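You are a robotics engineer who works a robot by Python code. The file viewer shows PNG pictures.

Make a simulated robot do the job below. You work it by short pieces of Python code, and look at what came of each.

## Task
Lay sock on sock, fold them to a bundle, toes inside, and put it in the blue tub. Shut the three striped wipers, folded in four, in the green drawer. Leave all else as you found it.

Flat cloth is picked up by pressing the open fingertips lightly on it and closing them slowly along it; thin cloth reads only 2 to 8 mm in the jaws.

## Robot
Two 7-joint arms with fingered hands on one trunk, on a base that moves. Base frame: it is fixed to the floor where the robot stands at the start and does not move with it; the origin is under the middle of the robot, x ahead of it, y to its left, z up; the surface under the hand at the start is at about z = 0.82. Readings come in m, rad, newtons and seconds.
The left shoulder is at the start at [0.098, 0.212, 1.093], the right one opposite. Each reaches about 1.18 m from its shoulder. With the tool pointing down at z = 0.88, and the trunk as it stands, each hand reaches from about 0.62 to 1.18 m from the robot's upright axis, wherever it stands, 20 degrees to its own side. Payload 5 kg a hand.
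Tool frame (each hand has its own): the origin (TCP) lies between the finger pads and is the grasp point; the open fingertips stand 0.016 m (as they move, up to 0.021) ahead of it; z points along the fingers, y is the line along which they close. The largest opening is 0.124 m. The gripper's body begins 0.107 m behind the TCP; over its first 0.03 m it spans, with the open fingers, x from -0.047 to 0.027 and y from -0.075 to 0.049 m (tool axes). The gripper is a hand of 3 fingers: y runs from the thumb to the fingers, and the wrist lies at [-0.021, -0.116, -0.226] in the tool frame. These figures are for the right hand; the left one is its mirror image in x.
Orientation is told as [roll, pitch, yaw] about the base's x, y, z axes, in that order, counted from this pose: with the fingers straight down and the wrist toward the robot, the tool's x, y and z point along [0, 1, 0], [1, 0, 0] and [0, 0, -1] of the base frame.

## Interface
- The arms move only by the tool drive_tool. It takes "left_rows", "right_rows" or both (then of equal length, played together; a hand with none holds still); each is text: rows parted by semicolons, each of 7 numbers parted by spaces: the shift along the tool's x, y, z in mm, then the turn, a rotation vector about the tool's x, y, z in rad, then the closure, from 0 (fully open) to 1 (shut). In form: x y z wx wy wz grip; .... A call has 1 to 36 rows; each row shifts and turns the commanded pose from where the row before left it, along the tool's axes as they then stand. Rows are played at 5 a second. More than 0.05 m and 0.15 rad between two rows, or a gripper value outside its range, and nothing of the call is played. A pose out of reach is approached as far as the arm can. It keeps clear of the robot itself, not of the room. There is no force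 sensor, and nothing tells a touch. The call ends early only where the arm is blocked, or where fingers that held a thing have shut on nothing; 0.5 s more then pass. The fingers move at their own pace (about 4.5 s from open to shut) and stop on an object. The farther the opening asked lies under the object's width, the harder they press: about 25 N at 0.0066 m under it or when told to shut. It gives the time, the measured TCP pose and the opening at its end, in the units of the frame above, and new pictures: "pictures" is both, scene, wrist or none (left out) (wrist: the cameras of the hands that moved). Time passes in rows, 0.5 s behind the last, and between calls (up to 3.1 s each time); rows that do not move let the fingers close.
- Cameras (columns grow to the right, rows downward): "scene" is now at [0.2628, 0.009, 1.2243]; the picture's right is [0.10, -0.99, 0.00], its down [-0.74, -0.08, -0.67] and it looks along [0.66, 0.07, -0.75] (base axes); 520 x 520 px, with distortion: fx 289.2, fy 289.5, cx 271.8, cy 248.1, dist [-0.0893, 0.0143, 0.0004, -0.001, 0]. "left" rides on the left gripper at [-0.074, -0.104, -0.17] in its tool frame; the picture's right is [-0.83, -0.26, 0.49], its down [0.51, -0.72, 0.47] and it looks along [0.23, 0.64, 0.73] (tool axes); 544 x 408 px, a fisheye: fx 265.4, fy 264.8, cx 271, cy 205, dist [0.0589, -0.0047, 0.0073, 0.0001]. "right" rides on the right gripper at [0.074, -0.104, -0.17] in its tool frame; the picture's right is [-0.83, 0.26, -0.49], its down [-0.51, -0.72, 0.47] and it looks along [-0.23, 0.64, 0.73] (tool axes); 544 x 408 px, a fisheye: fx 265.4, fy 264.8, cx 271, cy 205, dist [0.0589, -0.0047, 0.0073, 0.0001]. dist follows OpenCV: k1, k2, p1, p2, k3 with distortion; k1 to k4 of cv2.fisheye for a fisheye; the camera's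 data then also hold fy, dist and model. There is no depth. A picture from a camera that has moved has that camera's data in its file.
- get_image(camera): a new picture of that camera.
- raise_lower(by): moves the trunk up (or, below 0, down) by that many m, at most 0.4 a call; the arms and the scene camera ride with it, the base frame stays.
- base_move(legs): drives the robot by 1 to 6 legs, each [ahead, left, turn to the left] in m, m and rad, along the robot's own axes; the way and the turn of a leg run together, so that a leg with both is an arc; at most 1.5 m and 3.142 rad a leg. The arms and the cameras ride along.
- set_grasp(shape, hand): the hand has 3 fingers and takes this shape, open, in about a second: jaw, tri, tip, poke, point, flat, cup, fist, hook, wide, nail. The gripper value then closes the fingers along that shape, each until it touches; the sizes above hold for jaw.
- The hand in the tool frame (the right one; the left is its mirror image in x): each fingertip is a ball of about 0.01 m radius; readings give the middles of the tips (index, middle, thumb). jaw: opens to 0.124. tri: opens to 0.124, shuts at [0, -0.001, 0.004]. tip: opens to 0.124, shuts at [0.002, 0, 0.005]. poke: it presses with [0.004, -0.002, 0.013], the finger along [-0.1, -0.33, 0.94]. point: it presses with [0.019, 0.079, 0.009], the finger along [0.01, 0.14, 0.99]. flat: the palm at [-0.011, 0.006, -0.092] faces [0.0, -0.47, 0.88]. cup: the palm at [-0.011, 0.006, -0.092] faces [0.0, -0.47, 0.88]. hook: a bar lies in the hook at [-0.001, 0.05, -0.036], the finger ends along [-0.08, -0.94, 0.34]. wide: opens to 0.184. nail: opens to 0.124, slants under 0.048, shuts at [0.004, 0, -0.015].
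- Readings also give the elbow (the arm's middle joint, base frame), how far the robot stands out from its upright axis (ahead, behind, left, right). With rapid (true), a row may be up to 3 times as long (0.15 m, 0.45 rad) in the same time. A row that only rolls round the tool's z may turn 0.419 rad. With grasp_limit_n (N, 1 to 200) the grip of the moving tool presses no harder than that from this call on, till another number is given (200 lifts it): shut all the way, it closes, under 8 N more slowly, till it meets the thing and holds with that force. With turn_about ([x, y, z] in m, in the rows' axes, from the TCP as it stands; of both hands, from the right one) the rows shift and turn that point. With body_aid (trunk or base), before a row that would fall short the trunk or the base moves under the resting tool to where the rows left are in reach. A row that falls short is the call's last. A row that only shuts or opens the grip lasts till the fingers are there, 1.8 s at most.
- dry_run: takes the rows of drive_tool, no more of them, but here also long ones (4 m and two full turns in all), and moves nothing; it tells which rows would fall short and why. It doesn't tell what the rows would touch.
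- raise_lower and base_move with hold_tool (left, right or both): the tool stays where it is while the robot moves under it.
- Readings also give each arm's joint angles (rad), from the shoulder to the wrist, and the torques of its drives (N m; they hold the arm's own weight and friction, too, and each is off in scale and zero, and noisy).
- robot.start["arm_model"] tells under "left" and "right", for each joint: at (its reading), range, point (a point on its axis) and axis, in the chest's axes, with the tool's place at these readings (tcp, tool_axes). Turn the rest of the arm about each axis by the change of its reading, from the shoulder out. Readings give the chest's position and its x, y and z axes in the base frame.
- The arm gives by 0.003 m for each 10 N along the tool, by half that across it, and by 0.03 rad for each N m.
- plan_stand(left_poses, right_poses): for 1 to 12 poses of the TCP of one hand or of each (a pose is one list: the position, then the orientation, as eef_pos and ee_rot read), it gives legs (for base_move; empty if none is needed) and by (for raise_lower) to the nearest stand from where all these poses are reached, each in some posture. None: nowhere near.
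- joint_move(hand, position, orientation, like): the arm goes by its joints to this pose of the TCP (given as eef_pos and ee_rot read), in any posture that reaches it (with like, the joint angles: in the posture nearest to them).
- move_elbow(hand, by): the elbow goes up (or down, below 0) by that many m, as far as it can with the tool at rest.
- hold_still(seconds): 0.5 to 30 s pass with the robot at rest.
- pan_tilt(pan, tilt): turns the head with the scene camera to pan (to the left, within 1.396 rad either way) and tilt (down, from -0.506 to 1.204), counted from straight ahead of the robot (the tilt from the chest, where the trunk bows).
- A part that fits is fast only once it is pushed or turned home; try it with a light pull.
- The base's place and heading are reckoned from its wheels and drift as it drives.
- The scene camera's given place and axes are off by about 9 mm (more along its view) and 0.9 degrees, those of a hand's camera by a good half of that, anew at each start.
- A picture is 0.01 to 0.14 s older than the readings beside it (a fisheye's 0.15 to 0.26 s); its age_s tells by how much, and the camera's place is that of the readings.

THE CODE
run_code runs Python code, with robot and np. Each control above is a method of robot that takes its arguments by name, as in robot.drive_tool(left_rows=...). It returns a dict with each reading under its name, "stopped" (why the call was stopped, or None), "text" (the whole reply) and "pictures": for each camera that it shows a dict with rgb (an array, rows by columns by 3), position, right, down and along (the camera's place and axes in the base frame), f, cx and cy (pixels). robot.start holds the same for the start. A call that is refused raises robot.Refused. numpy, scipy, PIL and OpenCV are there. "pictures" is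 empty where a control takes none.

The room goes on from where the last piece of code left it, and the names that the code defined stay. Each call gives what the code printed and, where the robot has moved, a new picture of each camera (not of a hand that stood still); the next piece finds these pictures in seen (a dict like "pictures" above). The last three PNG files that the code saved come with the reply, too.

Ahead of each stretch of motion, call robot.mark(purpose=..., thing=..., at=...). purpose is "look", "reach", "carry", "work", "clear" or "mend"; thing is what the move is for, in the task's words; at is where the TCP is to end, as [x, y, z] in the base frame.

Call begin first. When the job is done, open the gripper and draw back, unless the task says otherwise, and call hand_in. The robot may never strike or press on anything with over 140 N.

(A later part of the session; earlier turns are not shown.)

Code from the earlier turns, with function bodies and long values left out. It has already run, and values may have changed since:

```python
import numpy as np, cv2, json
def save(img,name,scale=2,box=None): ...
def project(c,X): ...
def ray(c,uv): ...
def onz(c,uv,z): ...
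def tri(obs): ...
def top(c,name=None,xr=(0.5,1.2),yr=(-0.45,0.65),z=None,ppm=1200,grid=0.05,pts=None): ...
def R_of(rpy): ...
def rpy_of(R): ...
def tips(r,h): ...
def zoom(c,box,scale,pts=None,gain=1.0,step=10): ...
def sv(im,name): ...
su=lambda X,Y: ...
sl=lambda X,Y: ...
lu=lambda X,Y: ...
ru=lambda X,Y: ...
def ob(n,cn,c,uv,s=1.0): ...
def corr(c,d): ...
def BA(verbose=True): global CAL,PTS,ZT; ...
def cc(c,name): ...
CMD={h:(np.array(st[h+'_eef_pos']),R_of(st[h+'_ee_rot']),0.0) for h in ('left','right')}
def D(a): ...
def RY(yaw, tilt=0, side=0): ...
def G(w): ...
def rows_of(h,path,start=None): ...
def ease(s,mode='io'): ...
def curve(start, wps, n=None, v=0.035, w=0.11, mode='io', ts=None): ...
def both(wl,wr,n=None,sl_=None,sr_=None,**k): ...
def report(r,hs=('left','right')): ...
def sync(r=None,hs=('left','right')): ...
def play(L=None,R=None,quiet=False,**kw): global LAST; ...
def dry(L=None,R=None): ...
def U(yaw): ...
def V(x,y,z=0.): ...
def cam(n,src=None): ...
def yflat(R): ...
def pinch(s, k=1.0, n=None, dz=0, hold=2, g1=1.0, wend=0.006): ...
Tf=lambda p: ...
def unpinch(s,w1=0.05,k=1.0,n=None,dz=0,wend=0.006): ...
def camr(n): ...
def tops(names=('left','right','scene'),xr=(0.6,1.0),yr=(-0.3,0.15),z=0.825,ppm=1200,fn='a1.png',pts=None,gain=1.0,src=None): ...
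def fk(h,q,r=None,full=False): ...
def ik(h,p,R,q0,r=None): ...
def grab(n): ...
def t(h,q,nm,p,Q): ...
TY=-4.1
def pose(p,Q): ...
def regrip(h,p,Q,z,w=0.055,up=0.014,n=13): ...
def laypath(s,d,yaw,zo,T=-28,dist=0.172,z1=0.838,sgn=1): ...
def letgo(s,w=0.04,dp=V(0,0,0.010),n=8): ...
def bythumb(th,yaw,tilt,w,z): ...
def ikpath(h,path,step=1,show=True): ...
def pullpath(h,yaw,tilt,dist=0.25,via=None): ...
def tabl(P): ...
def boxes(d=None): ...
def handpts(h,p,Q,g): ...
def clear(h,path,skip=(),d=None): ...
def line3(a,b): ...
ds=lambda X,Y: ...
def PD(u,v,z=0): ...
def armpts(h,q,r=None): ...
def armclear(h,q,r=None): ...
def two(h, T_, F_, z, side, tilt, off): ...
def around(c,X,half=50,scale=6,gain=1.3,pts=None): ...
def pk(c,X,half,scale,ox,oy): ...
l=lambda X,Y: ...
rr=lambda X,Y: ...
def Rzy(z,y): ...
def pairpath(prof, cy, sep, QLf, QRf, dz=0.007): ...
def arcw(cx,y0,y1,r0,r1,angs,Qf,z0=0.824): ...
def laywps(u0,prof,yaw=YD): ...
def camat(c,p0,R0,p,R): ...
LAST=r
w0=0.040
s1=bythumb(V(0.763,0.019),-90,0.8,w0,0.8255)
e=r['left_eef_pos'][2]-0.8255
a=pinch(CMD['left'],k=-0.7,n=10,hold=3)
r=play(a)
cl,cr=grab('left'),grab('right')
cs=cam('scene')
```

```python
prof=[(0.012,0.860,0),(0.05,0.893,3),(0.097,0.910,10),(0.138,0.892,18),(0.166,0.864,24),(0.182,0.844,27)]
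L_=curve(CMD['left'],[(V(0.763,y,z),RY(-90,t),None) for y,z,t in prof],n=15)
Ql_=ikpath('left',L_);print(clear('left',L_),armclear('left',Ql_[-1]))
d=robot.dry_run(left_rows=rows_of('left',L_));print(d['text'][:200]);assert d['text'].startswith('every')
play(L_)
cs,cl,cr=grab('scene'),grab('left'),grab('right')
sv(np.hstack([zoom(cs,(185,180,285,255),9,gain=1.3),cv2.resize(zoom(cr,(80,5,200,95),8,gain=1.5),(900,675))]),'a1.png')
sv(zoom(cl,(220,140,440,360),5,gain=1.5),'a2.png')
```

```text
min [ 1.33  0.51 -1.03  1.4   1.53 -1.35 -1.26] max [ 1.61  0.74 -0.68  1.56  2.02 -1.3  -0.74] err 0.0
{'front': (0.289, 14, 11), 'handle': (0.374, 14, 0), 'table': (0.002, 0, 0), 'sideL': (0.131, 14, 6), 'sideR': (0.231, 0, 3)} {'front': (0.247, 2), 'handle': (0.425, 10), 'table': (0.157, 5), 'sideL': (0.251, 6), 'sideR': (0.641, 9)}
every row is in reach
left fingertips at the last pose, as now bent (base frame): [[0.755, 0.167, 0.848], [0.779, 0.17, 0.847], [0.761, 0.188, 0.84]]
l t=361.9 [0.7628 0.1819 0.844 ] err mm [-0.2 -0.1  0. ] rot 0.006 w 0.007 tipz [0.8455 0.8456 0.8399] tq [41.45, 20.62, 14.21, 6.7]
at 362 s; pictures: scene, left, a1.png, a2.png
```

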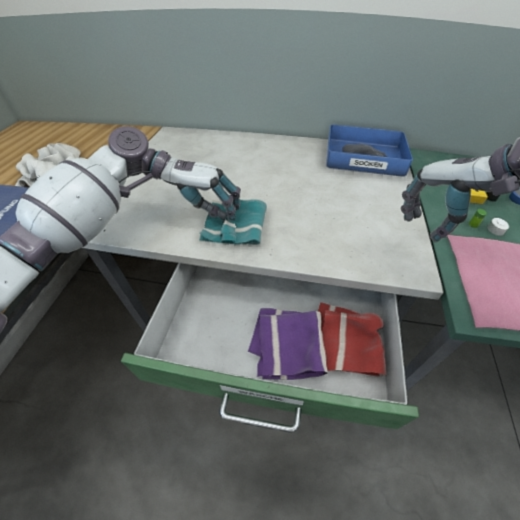

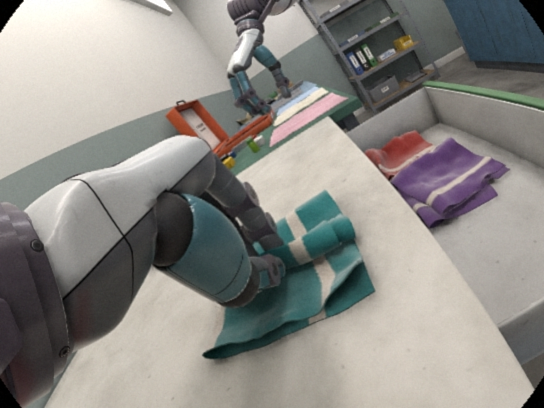

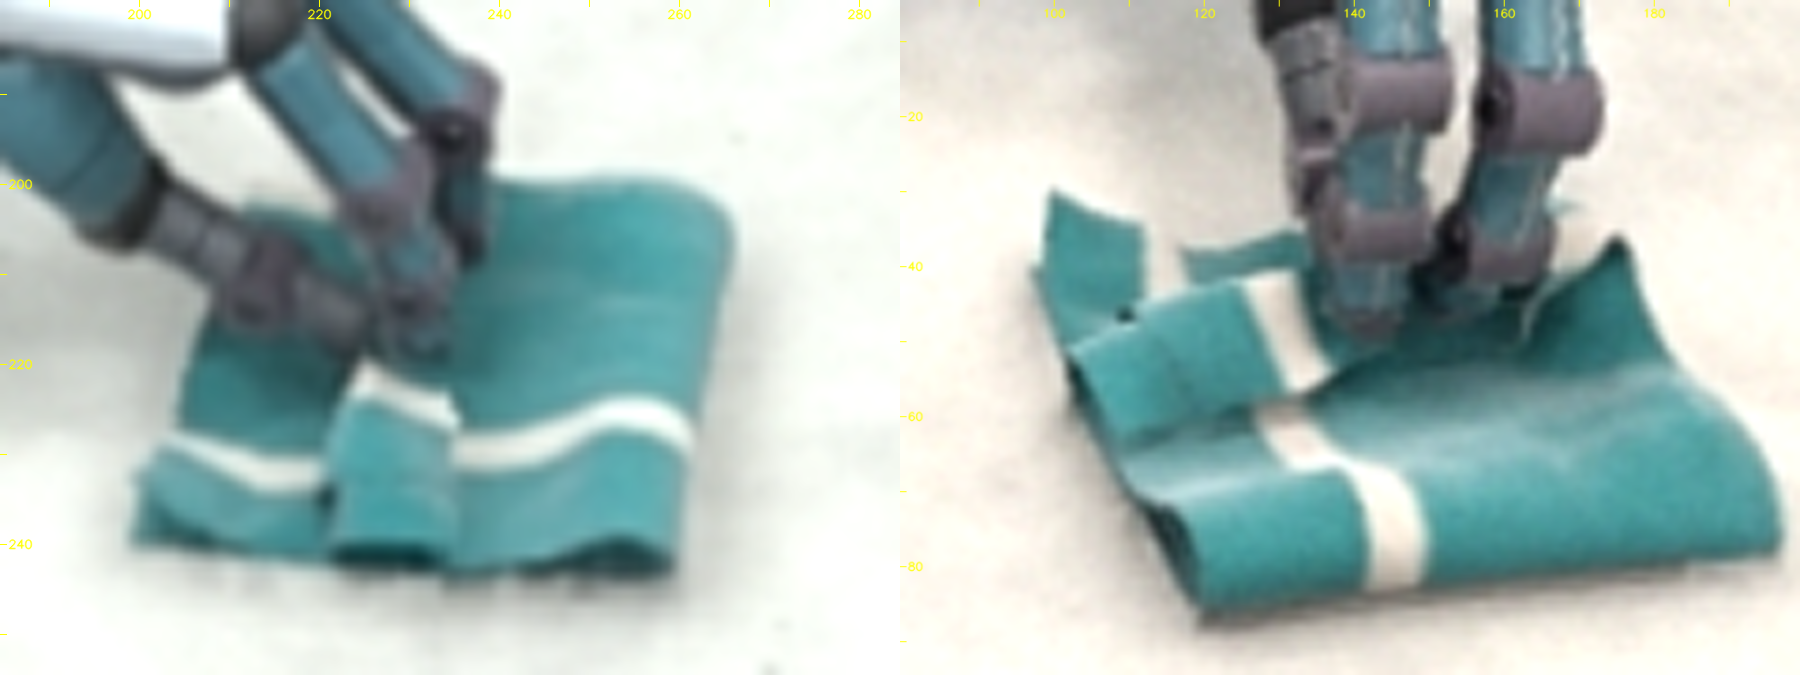

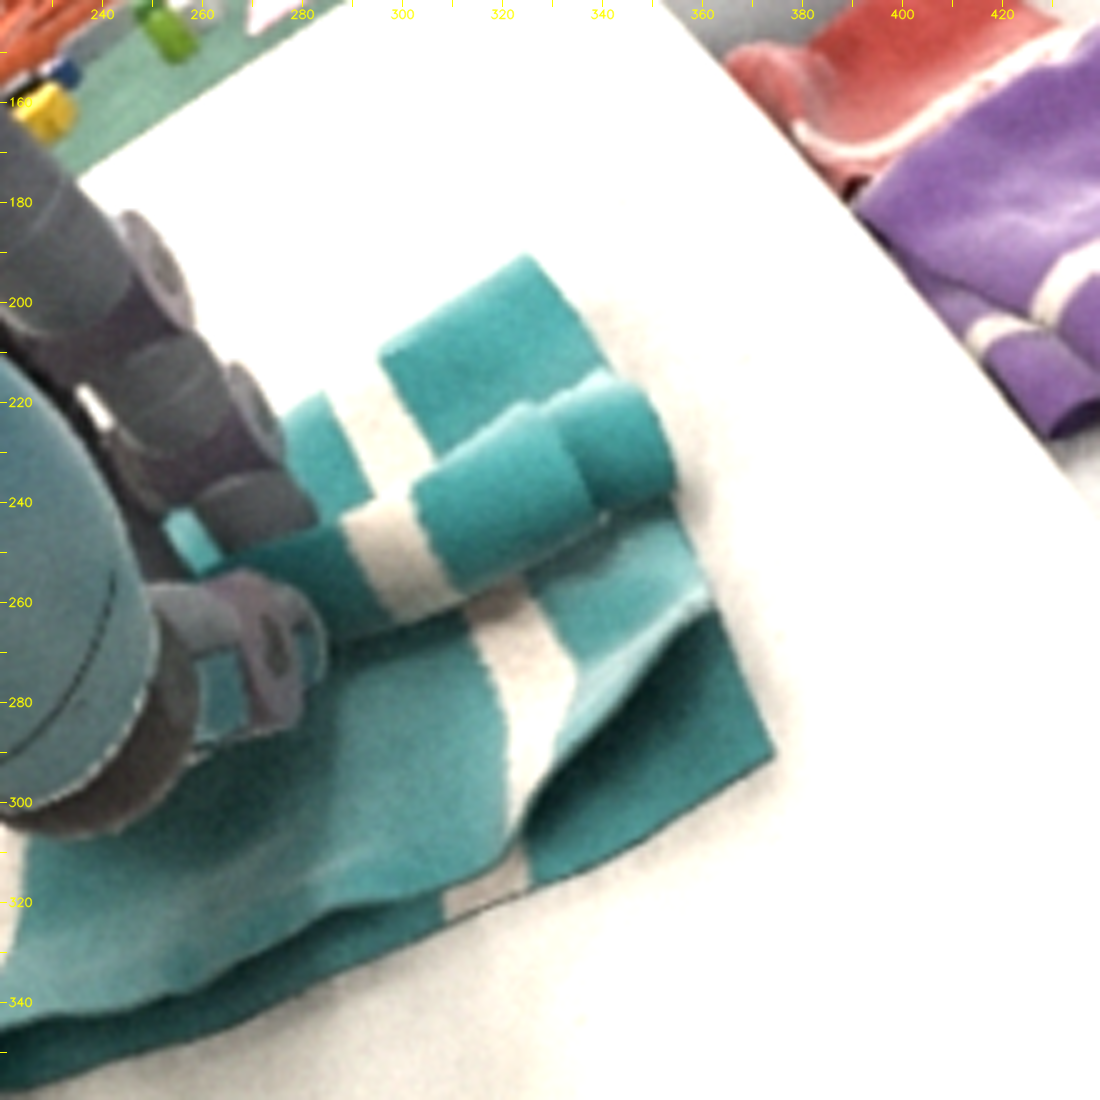

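```python
wl=[(V(0.763,0.196,0.845),RY(-90,27),1.0),(V(0.760,0.210,0.848),RY(-90,18),G(0.018)),(V(0.752,0.238,0.849),RY(-90,7),G(0.036)),(V(0.748,0.266,0.849),RY(-90,2),G(0.042)),(V(0.752,0.262,0.872),RY(-90,1),G(0.046)),(V(0.76,0.215,0.88),RY(-90,0.8),G(0.055))]
L_=curve(CMD['left'],wl,n=18,mode='lin',ts=[2.,4,4,3,2,3])
Ql_=ikpath('left',L_);print(clear('left',L_),armclear('left',Ql_[-1]))
robot.mark(purpose='clear',thing='teal striped wiper: lay the end flat and let go',at=[0.748,0.266,0.849])
play(L_)
cs,cl,cr=grab('scene'),grab('left'),grab('right')
sv(np.hstack([zoom(cs,(185,180,285,255),9,gain=1.3),cv2.resize(zoom(cr,(80,5,200,95),8,gain=1.5),(900,675))]),'a1.png')
sv(zoom(cl,(220,160,440,380),5,gain=1.5),'a2.png')
```

```text
min [ 1.33  0.75 -0.86  1.4   1.71 -1.47 -1.27] max [ 1.54  0.86 -0.68  1.53  2.03 -1.33 -0.98] err 0.0
{'front': (0.291, 0, 11), 'handle': (0.372, 9, 0), 'table': (0.007, 0, 2), 'sideL': (0.107, 12, 0), 'sideR': (0.401, 17, 3)} {'front': (0.308, 1), 'handle': (0.461, 9), 'table': (0.247, 4), 'sideL': (0.319, 4), 'sideR': (0.654, 8)}
l t=365.9 [0.76   0.2147 0.8806] err mm [ 0.  -0.3  0.6] rot 0.003 w 0.0528 tipz [0.8762 0.8759 0.8765] tq [41.34, 14.18, 16.47, 4.75]
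at 366 s; pictures: scene, left, a1.png, a2.png
```

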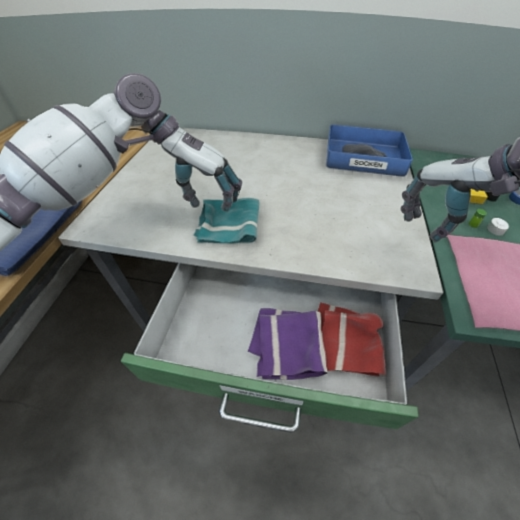

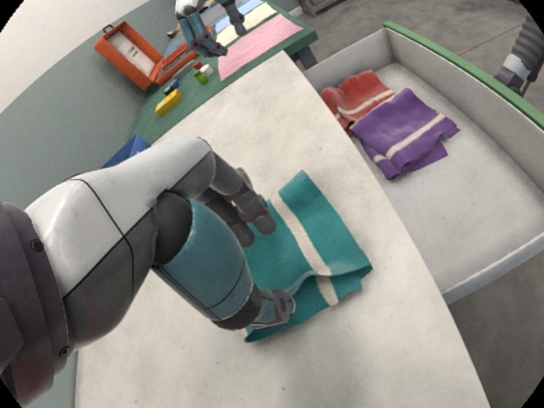

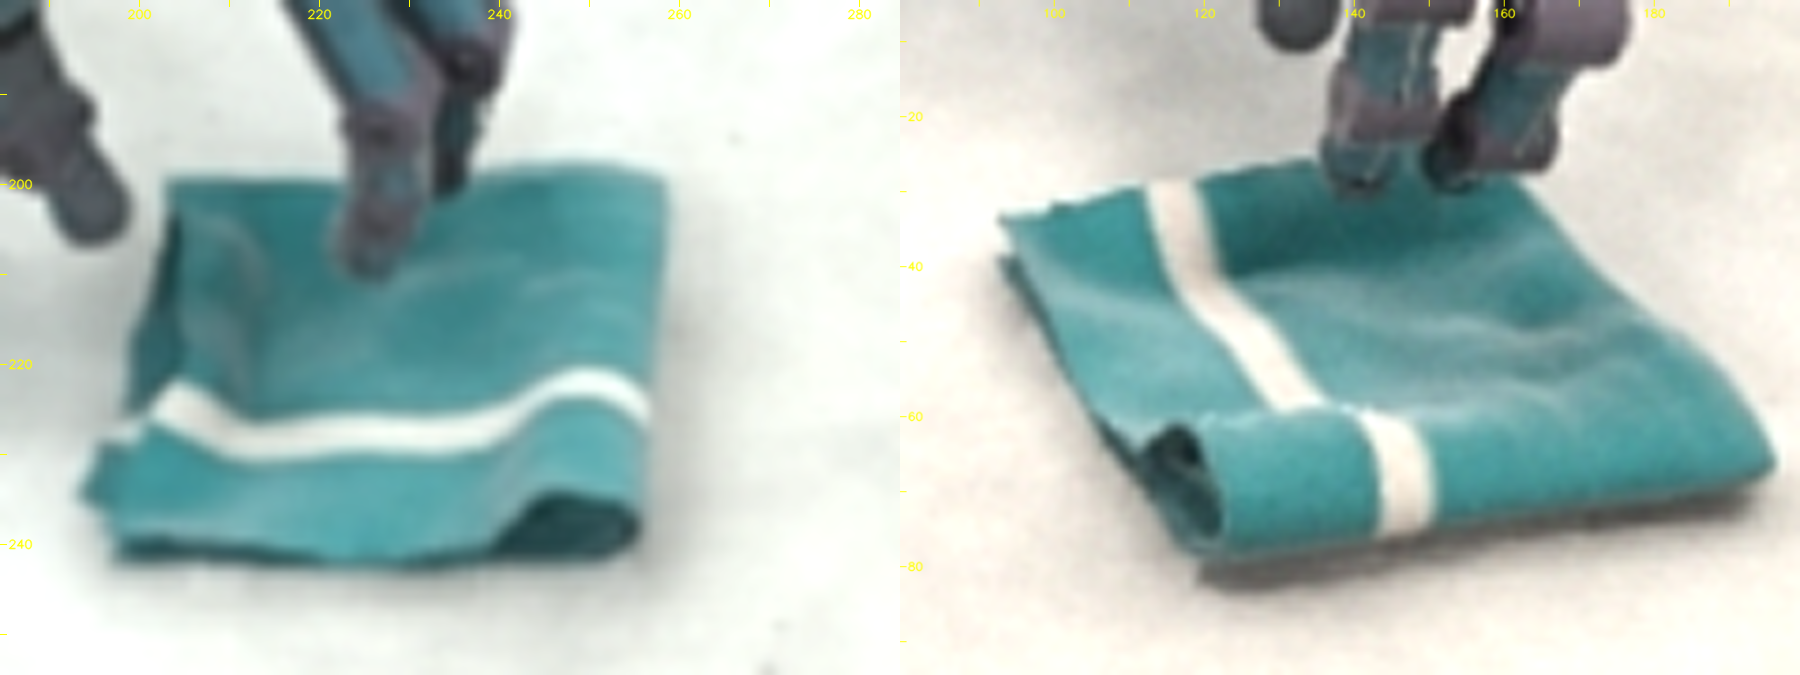

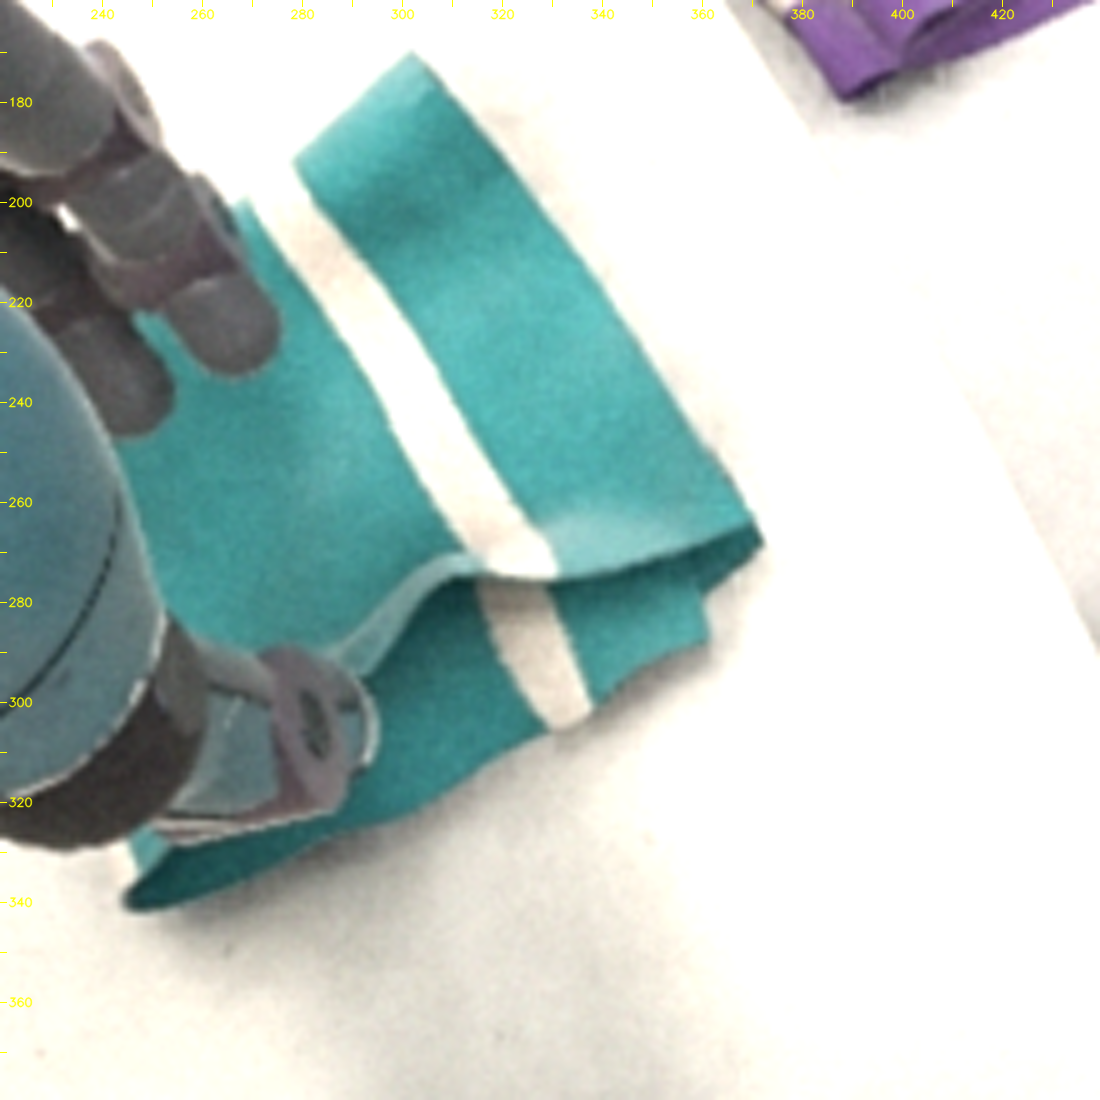

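```python
tops(('scene','left','right'),xr=(0.66,0.88),yr=(0.06,0.30),z=0.825,ppm=2600,fn='a1.png',gain=1.3)
w0=0.055
s1=bythumb(V(0.765,0.234),-90,0.6,w0,0.827);print(handpts('left',*s1)[0][:3].round(3))
sp=(s1[0]+V(0,0.0,0),s1[1],1.0)
wl=[(sp[0]+V(0,0,0.04),None,None),(V(0.745,0.197,0.925),RY(-76,4),None),(V(0.66,0.195,0.935),RY(-42,12),None),(PD(-0.068,0.152,0.89),RY(-12,22),None),(PD(-0.068,0.152,0.785),RY(TY,25),None),(PD(-0.098,0.152,0.745),RY(TY,18),None),(PD(-0.135,0.152,0.713),RY(TY,4),None)]
Lc=curve(sp,wl,n=24);Q_=ikpath('left',[s1]+Lc);print(clear('left',Lc[2:]),[armclear('left',q)['front'][0] for q in Q_[::3]],armclear('left',Q_[-1]))
```

```text
[[0.756 0.158 0.822]
 [0.781 0.158 0.822]
 [0.765 0.233 0.824]]
  min [ 0.35  0.63 -0.89  1.5  -0.05 -1.43 -1.02] max [ 1.54  1.17 -0.26  2.51  1.68 -0.97  0.84] err 0.012
{'front': (0.023, 21, 7), 'handle': (0.09, 21, 7), 'table': (0.027, 15, 3), 'sideL': (0.057, 21, 8), 'sideR': (0.309, 20, 11)} [0.278, 0.304, 0.33, 0.338, 0.321, 0.242, 0.162, 0.14, 0.141] {'front': (0.141, 7), 'handle': (0.229, 8), 'table': (0.281, 8), 'sideL': (0.155, 7), 'sideR': (0.44, 8)}
at 366 s; pictures: a1.png
```

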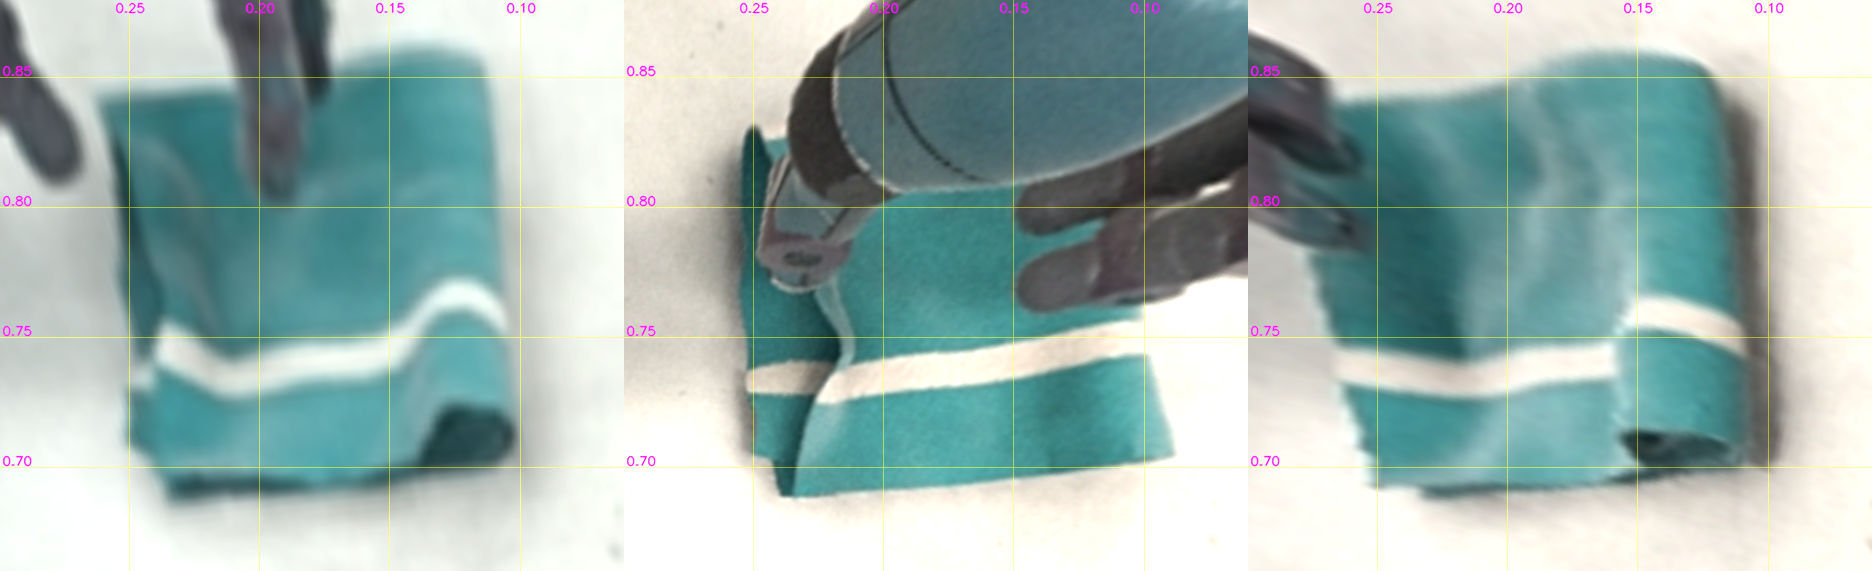

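```python
w0=0.052
s1=bythumb(V(0.766,0.225),-90,0.6,w0,0.827);print(s1[0],handpts('left',*s1)[0][:3].round(3))
sp=(s1[0],s1[1],1.0)
uT,vT=-0.118,0.156
wl=[(sp[0]+V(0,0,0.035),None,None),(V(0.745,0.19,0.905),RY(-76,0),None),(V(0.655,0.193,0.915),RY(-46,-5),None),(V(0.562,0.195,0.885),RY(-20,-12),None),(PD(uT+0.006,vT,0.825),RY(-6,-10),None),(PD(uT+0.004,vT,0.76),RY(TY,-2),None),(PD(uT,vT,0.718),RY(TY,1),None)]
Lc=curve(sp,wl,n=24);Q_=ikpath('left',[s1]+Lc);print(clear('left',Lc[2:]),[armclear('left',q)['front'][0] for q in Q_[::3]],armclear('left',Q_[-1]),Q_[:,3].round(2))
dry([s1]+Lc);
```

```text
[0.766 0.188 0.827] [[0.757 0.152 0.822]
 [0.782 0.152 0.822]
 [0.766 0.224 0.824]]
  min [ 1.01  0.74 -1.05  1.5   0.29 -1.52 -1.01] max [ 1.54  1.09 -0.86  2.42  1.68 -1.28  1.2 ] err 0.0
{'front': (0.043, 21, 7), 'handle': (0.108, 21, 7), 'table': (0.038, 18, 4), 'sideL': (0.056, 21, 1), 'sideR': (0.317, 21, 11)} [0.275, 0.297, 0.319, 0.33, 0.332, 0.319, 0.275, 0.211, 0.154] {'front': (0.154, 8), 'handle': (0.241, 8), 'table': (0.26, 8), 'sideL': (0.171, 7), 'sideR': (0.447, 8)} [1.5  1.51 1.52 1.55 1.59 1.65 1.71 1.78 1.85 1.92 2.   2.07 2.14 2.2  2.26 2.31 2.34 2.39 2.41 2.42 2.42 2.42 2.41 2.4  2.39]
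every row is in reach
left fingertips at the last pose, as now bent (base frame): [[0.564, 0.182, 0.714], [0.566, 0.207, 0.714], [0.49, 0.197, 0.714]]
at 366 s; pictures: scene
```

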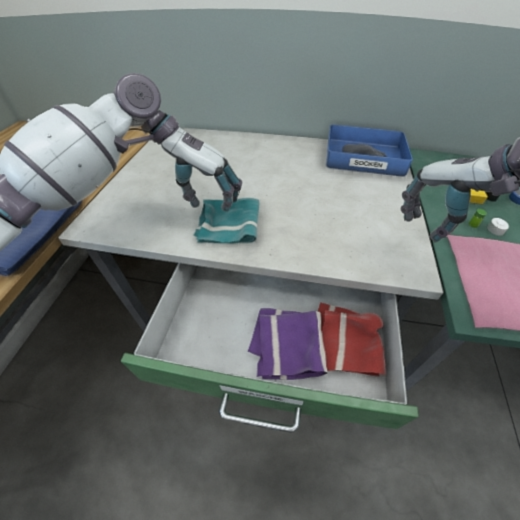

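```python
a=curve(CMD['left'],[(s1[0]+V(0,-0.016,0.036),s1[1],s1[2]),(s1[0]+V(0,-0.010,0.019),s1[1],s1[2]),(s1[0]+V(0,-0.001,0.008),s1[1],s1[2]),s1],n=8,ts=[3.,1.6,1.5,1.2])
robot.mark(purpose='reach',thing='teal striped wiper, folded in four',at=list(map(float,s1[0].round(3))))
r=play(a);e=r['left_eef_pos'][2]-s1[0][2]
assert 0.003<e<0.011
a=pinch(CMD['left'],k=0,n=13,hold=2)
r=play(a);print(tips(r,'left'))
cs,cl,cr=grab('scene'),grab('left'),grab('right')
sv(np.hstack([zoom(cs,(185,180,285,255),9,gain=1.3),cv2.resize(zoom(cr,(80,5,200,95),8,gain=1.5),(900,675))]),'a1.png')
sv(zoom(cl,(200,140,420,360),5,gain=1.5),'a2.png')
```

```text
l t=368.0 [0.7654 0.1873 0.8327] err mm [-0.6 -0.7  5.7] rot 0.004 w 0.0522 tipz [0.8282 0.8282 0.8288] tq [36.07, 13.33, 11.05, 3.65]
l t=371.9 [0.7656 0.1871 0.8315] err mm [-0.4 -0.9  4.5] rot 0.008 w 0.0093 tipz [0.8275 0.8278 0.8293] tq [37.66, 13.75, 12.07, 5.65]
[[0.7569 0.1738 0.8275]
 [0.7806 0.1745 0.8278]
 [0.7639 0.1965 0.8293]]
at 372 s; pictures: scene, left, a1.png, a2.png
```

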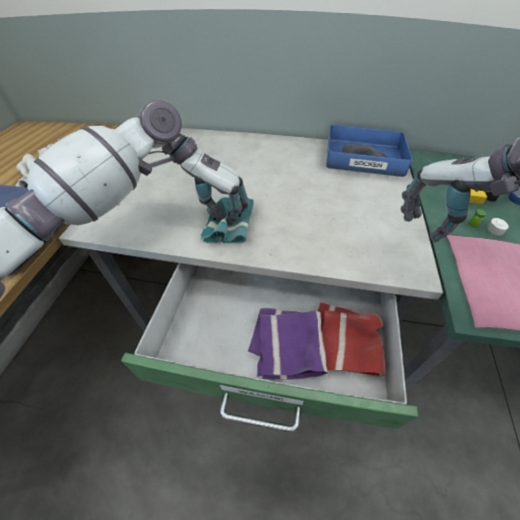

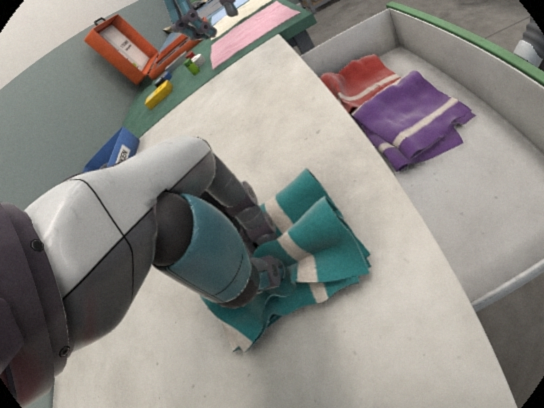

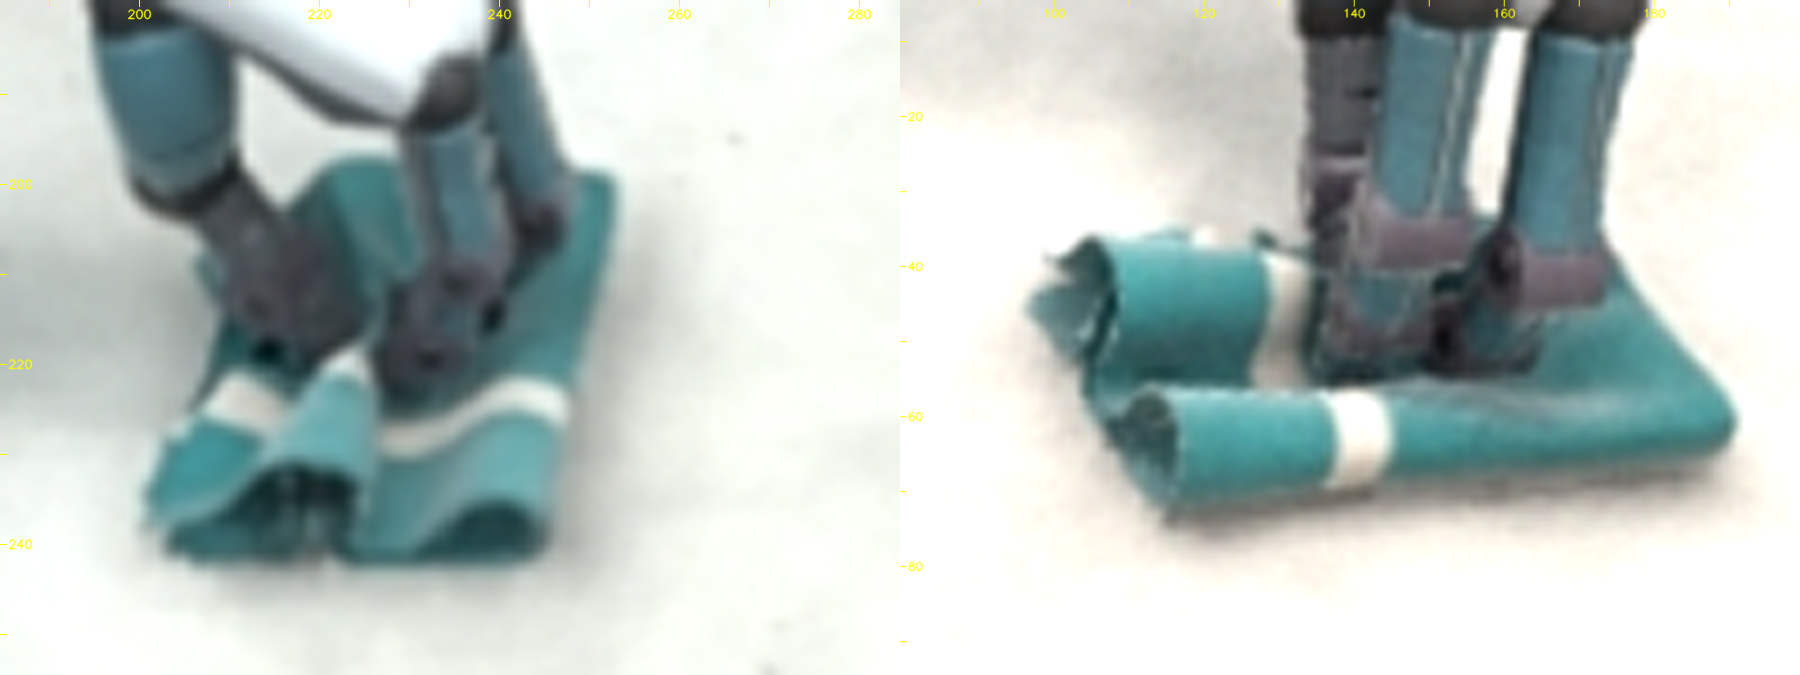

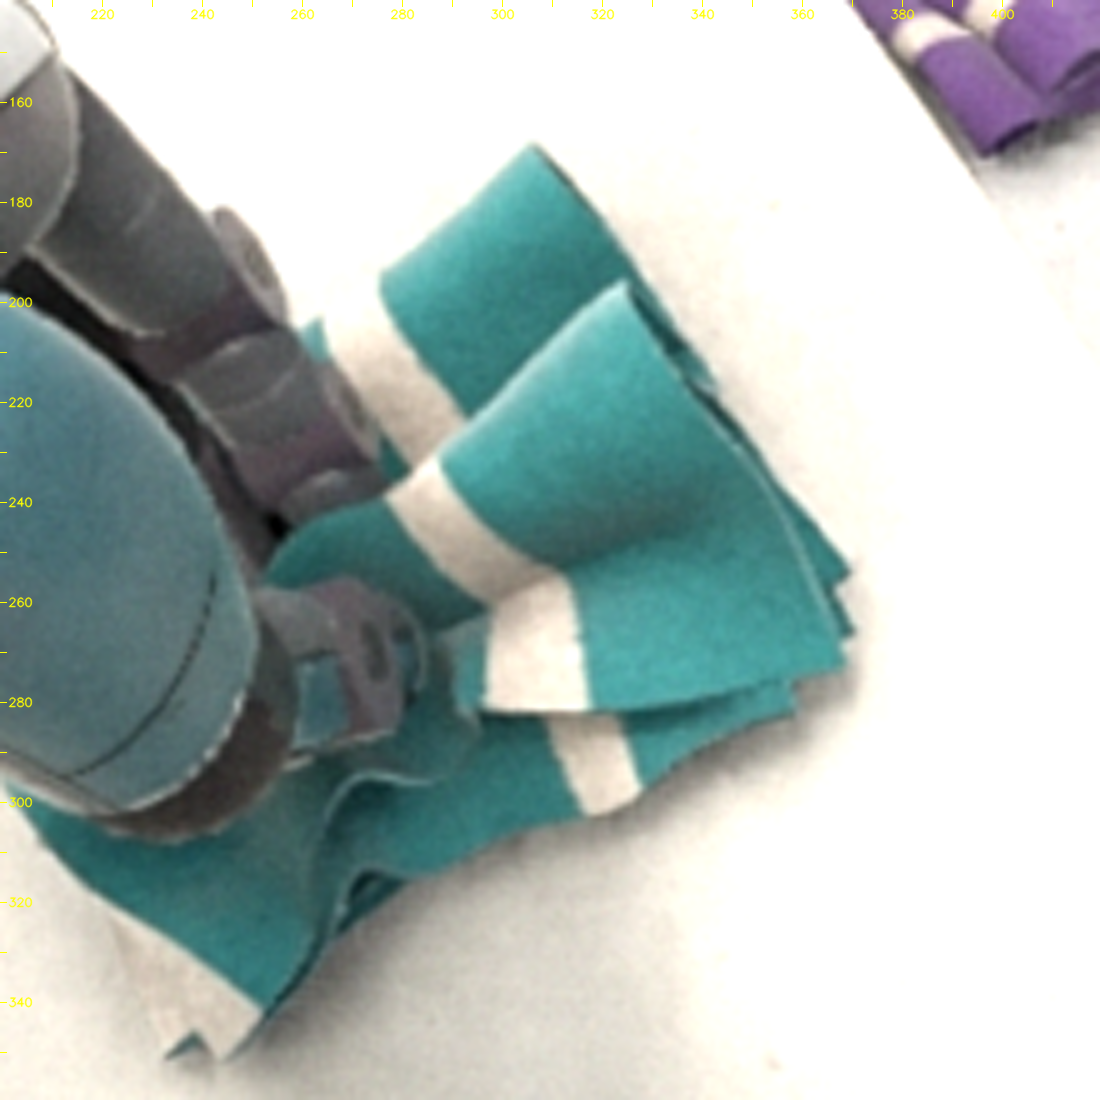

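```python
Lc=curve(CMD['left'],wl[:3],n=12,ts=[2.,2.4,4.2])
robot.mark(purpose='carry',thing='teal striped wiper into the green drawer',at=list(map(float,PD(uT,vT,0.712).round(3))))
k=8
r=play(Lc[:k]);print(Lc[k-1][0])
cs,cl,cr=grab('scene'),grab('left'),grab('right')
sv(np.hstack([zoom(cs,(170,165,270,255),8,gain=1.3),cv2.resize(zoom(cr,(40,0,180,90),8,gain=1.5),(1120,720))]),'a1.png')
sv(zoom(cl,(190,150,420,380),5,gain=1.5),'a2.png')
```

```text
l t=374.0 [0.7174 0.1908 0.912 ] err mm [-0.3 -0.5  0.7] rot 0.004 w 0.0061 tipz [0.9082 0.9091 0.91  ] tq [37.39, 14.92, 16.95, 3.97]
[0.7177 0.1913 0.9113]
at 374 s; pictures: scene, left, a1.png, a2.png
```

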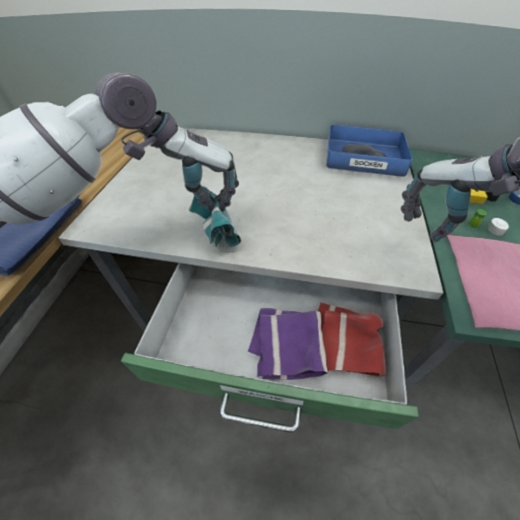

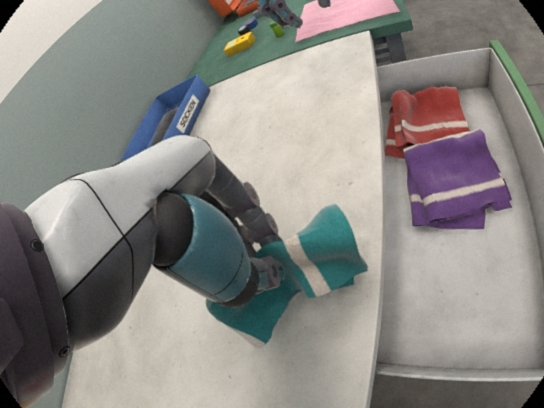

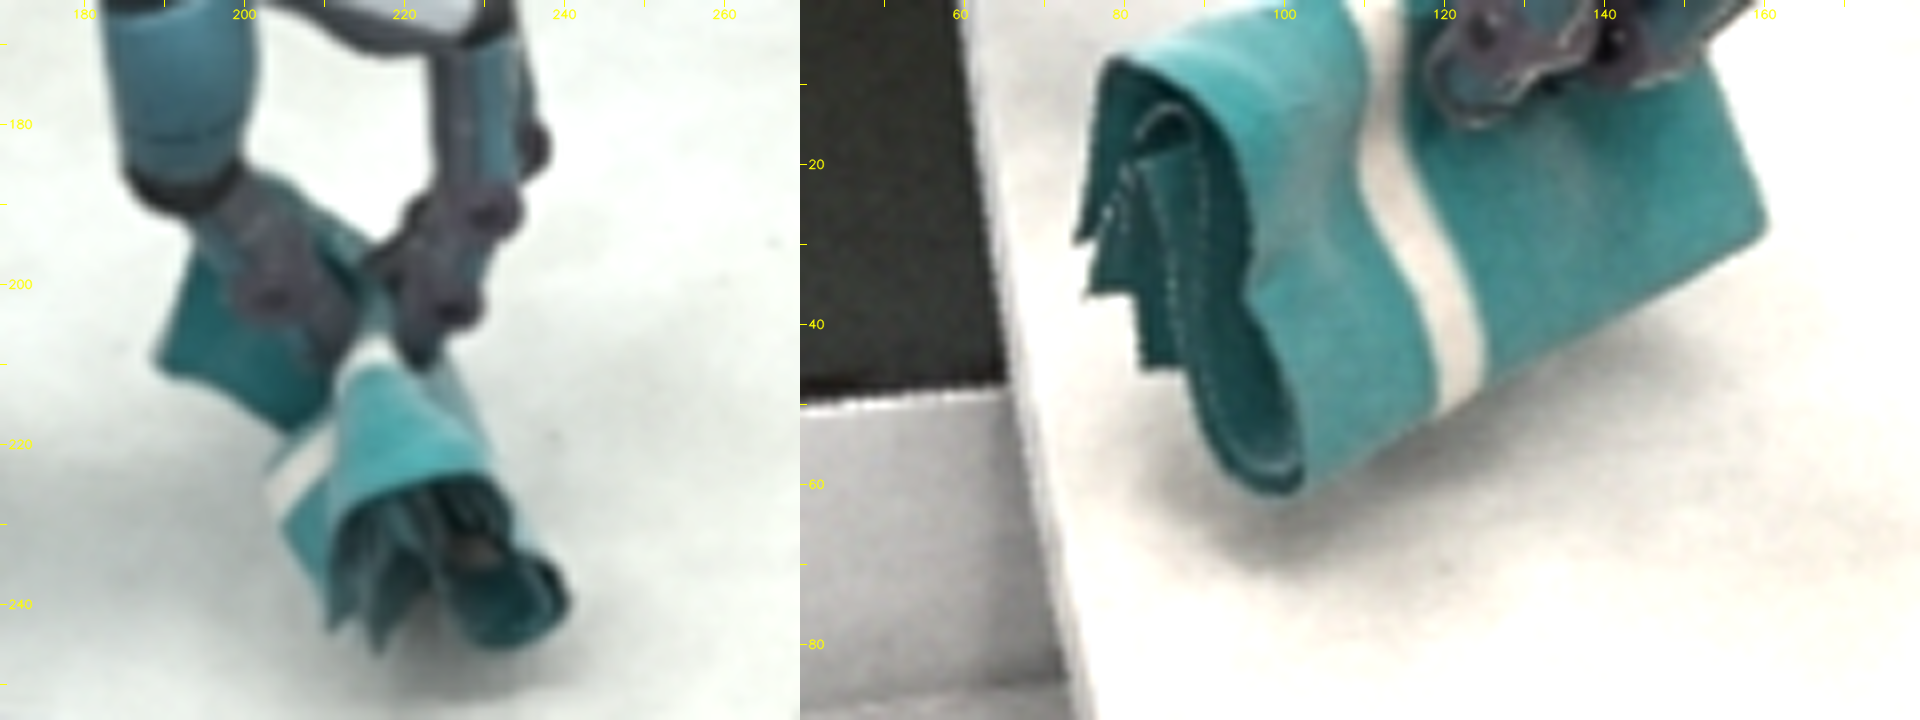

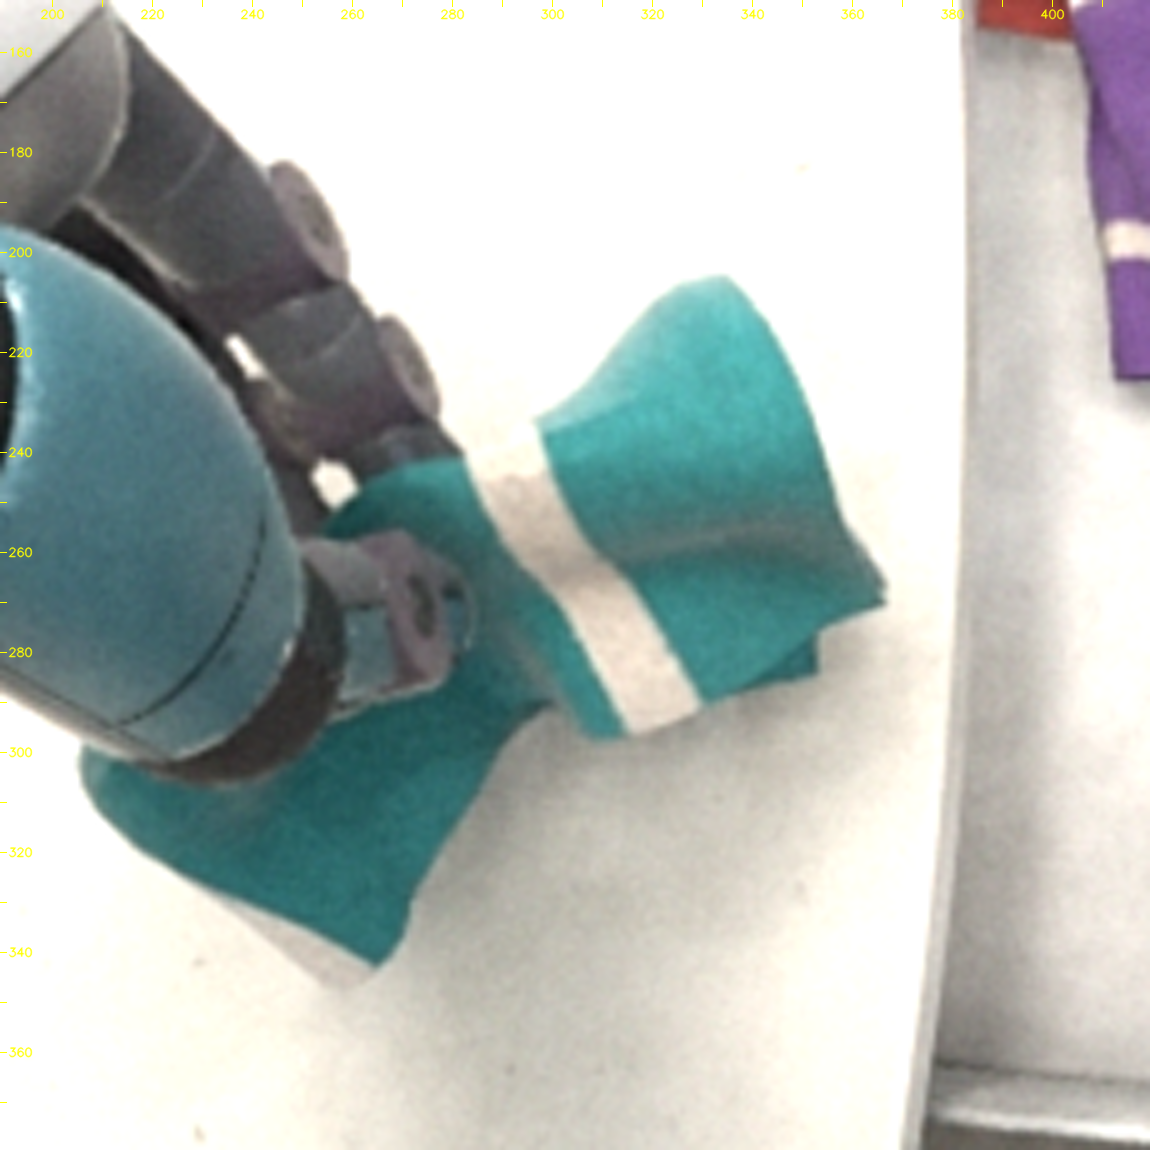

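```python
pT=np.array(LAST['left_eef_pos']);RT=R_of(LAST['left_ee_rot'])
for nm,o in [('crease near',[(cs,(233,245.5)),(cr,(100,61))]),('L4 corner',[(cr,(74,30)),(cl,(367,270))]),('L3 corner',[(cr,(75,37)),(cl,(353,284))]),('L3 corner b',[(cr,(75,37)),(cs,(211,243.5))]),('low corner',[(cs,(216.5,246)),(cr,(82,46))]),('far end corner',[(cs,(188.5,209.5)),(cl,(265,343))]),('end stripe',[(cs,(203,227)),(cl,(321,294))]),('ridge near',[(cs,(222,224.5)),(cr,(80,7))])]:
    X,res=tri(o);print(nm,((X-pT)@RT).round(3),res)
print('crease far',((onz(cr,[(160,29)],0.86)[0]-pT)@RT).round(3),((onz(cr,[(160,29)],0.85)[0]-pT)@RT).round(3))
```

```text
crease near [-0.053  0.024  0.078] [0.0016, 0.0016]
L4 corner [-0.066 -0.029  0.043] [0.0003, 0.0003]
L3 corner [-0.053 -0.032  0.059] [0.0055, 0.0055]
L3 corner b [-0.064 -0.024  0.051] [0.0031, 0.0031]
low corner [-0.058 -0.013  0.065] [0.0013, 0.0013]
far end corner [ 0.032 -0.053  0.023] [0.0012, 0.0012]
end stripe [-0.024 -0.032  0.032] [0.0005, 0.0005]
ridge near [-0.081  0.001 -0.013] [0.0016, 0.0016]
crease far [0.08  0.029 0.051] [0.096 0.018 0.061]
at 374 s; pictures: none, as the robot has not moved
```

```python
wl2=[(V(0.645,0.193,0.914),RY(-44,-5),None),(V(0.562,0.195,0.888),RY(-20,-12),None),(PD(-0.108,vT,0.825),RY(-6,-11),None),(PD(-0.110,vT,0.776),RY(TY,-9),None),(PD(-0.146,vT,0.754),RY(TY,-8),None),(PD(-0.136,vT,0.732),RY(TY,-4),None),(PD(-0.130,vT,0.712),RY(TY,0.6),None)]
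Lc=curve(CMD['left'],wl2,n=24,ts=[3.5,4.,3.,2.,2.6,2.,2.]);Q_=ikpath('left',Lc);print(clear('left',Lc),min(armclear('left',q)['front'][0] for q in Q_))
d=robot.dry_run(left_rows=rows_of('left',Lc));print(d['text'][:200]);assert d['text'].startswith('every') and clear('left',Lc)['table'][0]>0.012
r=play(Lc)
cs,cl,cr=grab('scene'),grab('left'),grab('right')
sv(zoom(cl,(170,150,420,400),4,gain=1.7),'a2.png')
```

```text
min [ 1.01  0.92 -1.08  1.88  0.28 -1.52 -0.28] max [ 1.51  1.1  -0.87  2.44  1.46 -1.27  1.22] err 0.0
{'front': (0.031, 20, 7), 'handle': (0.098, 23, 7), 'table': (0.029, 14, 4), 'sideL': (0.055, 23, 8), 'sideR': (0.315, 23, 11)} 0.149
every row is in reach
left fingertips at the last pose, as now bent (base frame): [[0.527, 0.185, 0.708], [0.528, 0.21, 0.71], [0.507, 0.194, 0.71]]
l t=379.6 [0.5154 0.1951 0.7125] err mm [-0.1  0.2  0.5] rot 0.002 w 0.0046 tipz [0.7078 0.7101 0.7109] tq [19.38, 24.32, 11.51, 8.09]
at 380 s; pictures: scene, left, a2.png
```

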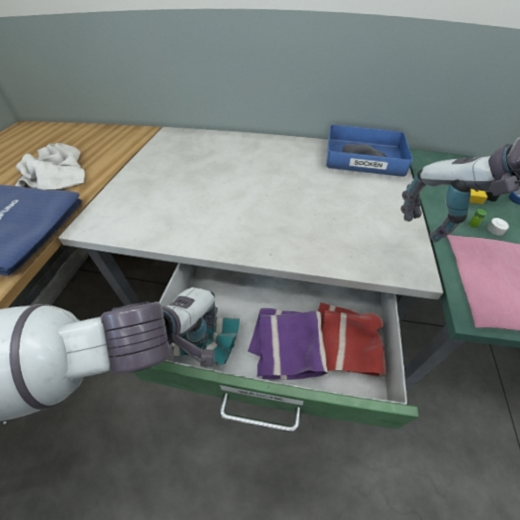

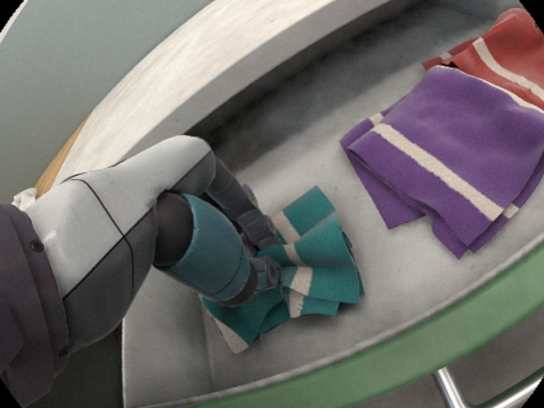

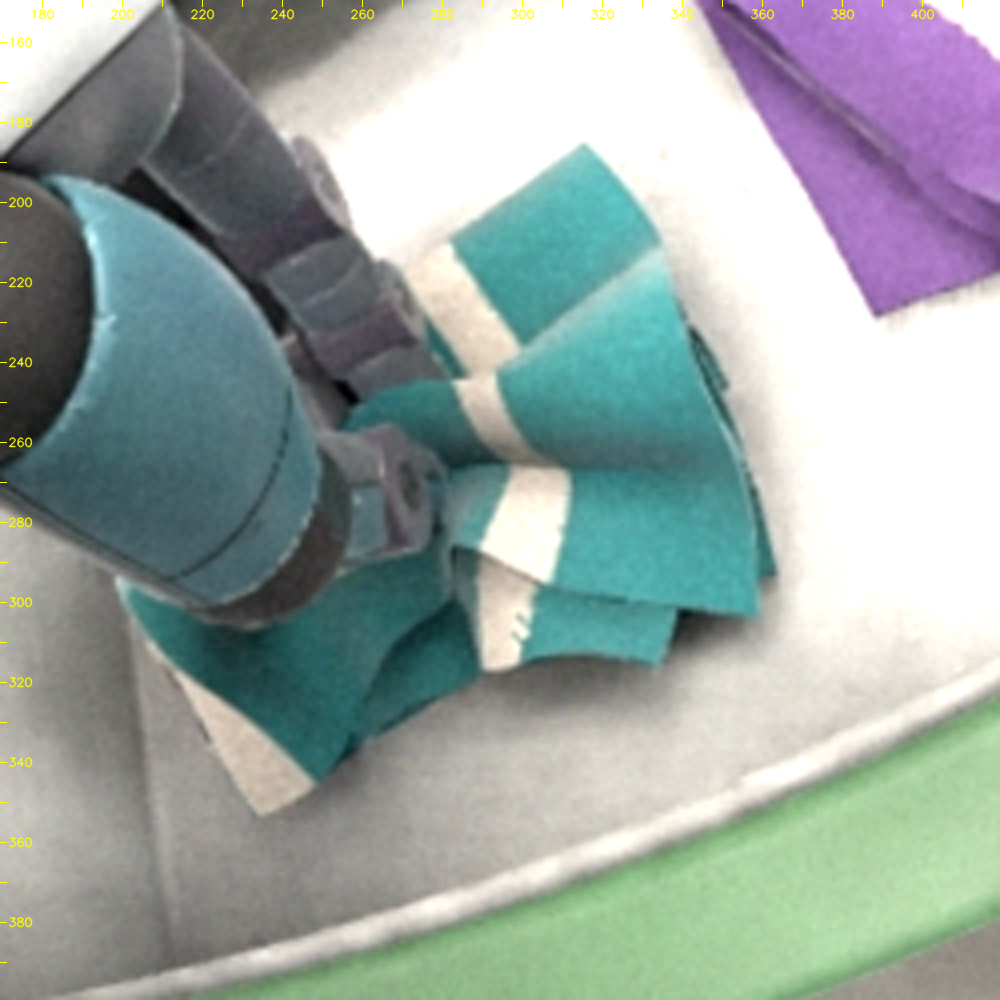

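```python
s=CMD['left'];z=0.7035
a=[(V(s[0][0],s[0][1],0.707),s[1],1.0),(V(s[0][0],s[0][1],z),s[1],1.0)]
a+=unpinch(a[-1],w1=0.054,k=0,n=12)
a+=[a[-1]]
b=curve(a[-1],[(a[-1][0]+V(0,0,0.03),None,None),(V(0.522,0.15,0.755),RY(-8,0),G(0.05)),(V(0.528,0.105,0.742),RY(-12,1),G(0.04))],n=8,ts=[2.,2.5,2.5])
print(clear('left',a+b));ikpath('left',a+b)
robot.mark(purpose='clear',thing='teal striped wiper: let go in the drawer',at=list(map(float,b[1][0].round(3))))
r=play(a)
r=play(b)
cs,cl=grab('scene'),grab('left')
sv(zoom(cl,(100,100,500,408),3,gain=1.6),'a2.png')
```

```text
{'front': (0.021, 16, 7), 'handle': (0.089, 14, 7), 'table': (0.029, 22, 4), 'sideL': (0.05, 14, 8), 'sideR': (0.259, 22, 11)}
  min [ 1.02  0.91 -1.13  2.39  0.26 -1.4   1.11] max [ 1.14  1.11 -1.08  2.44  0.37 -1.26  1.23] err 0.0
l t=384.1 [0.5152 0.195  0.7064] err mm [-0.3  0.1  2.9] rot 0.006 w 0.0534 tipz [0.703  0.7027 0.7031] tq [18.25, 26.14, 10.05, 6.32]
l t=386.2 [0.5279 0.1048 0.7423] err mm [-0.1 -0.2  0.3] rot 0.006 w 0.0412 tipz [0.7377 0.7386 0.739 ] tq [24.15, 16.19, 12.42, 7.04]
at 386 s; pictures: scene, left, a2.png
```

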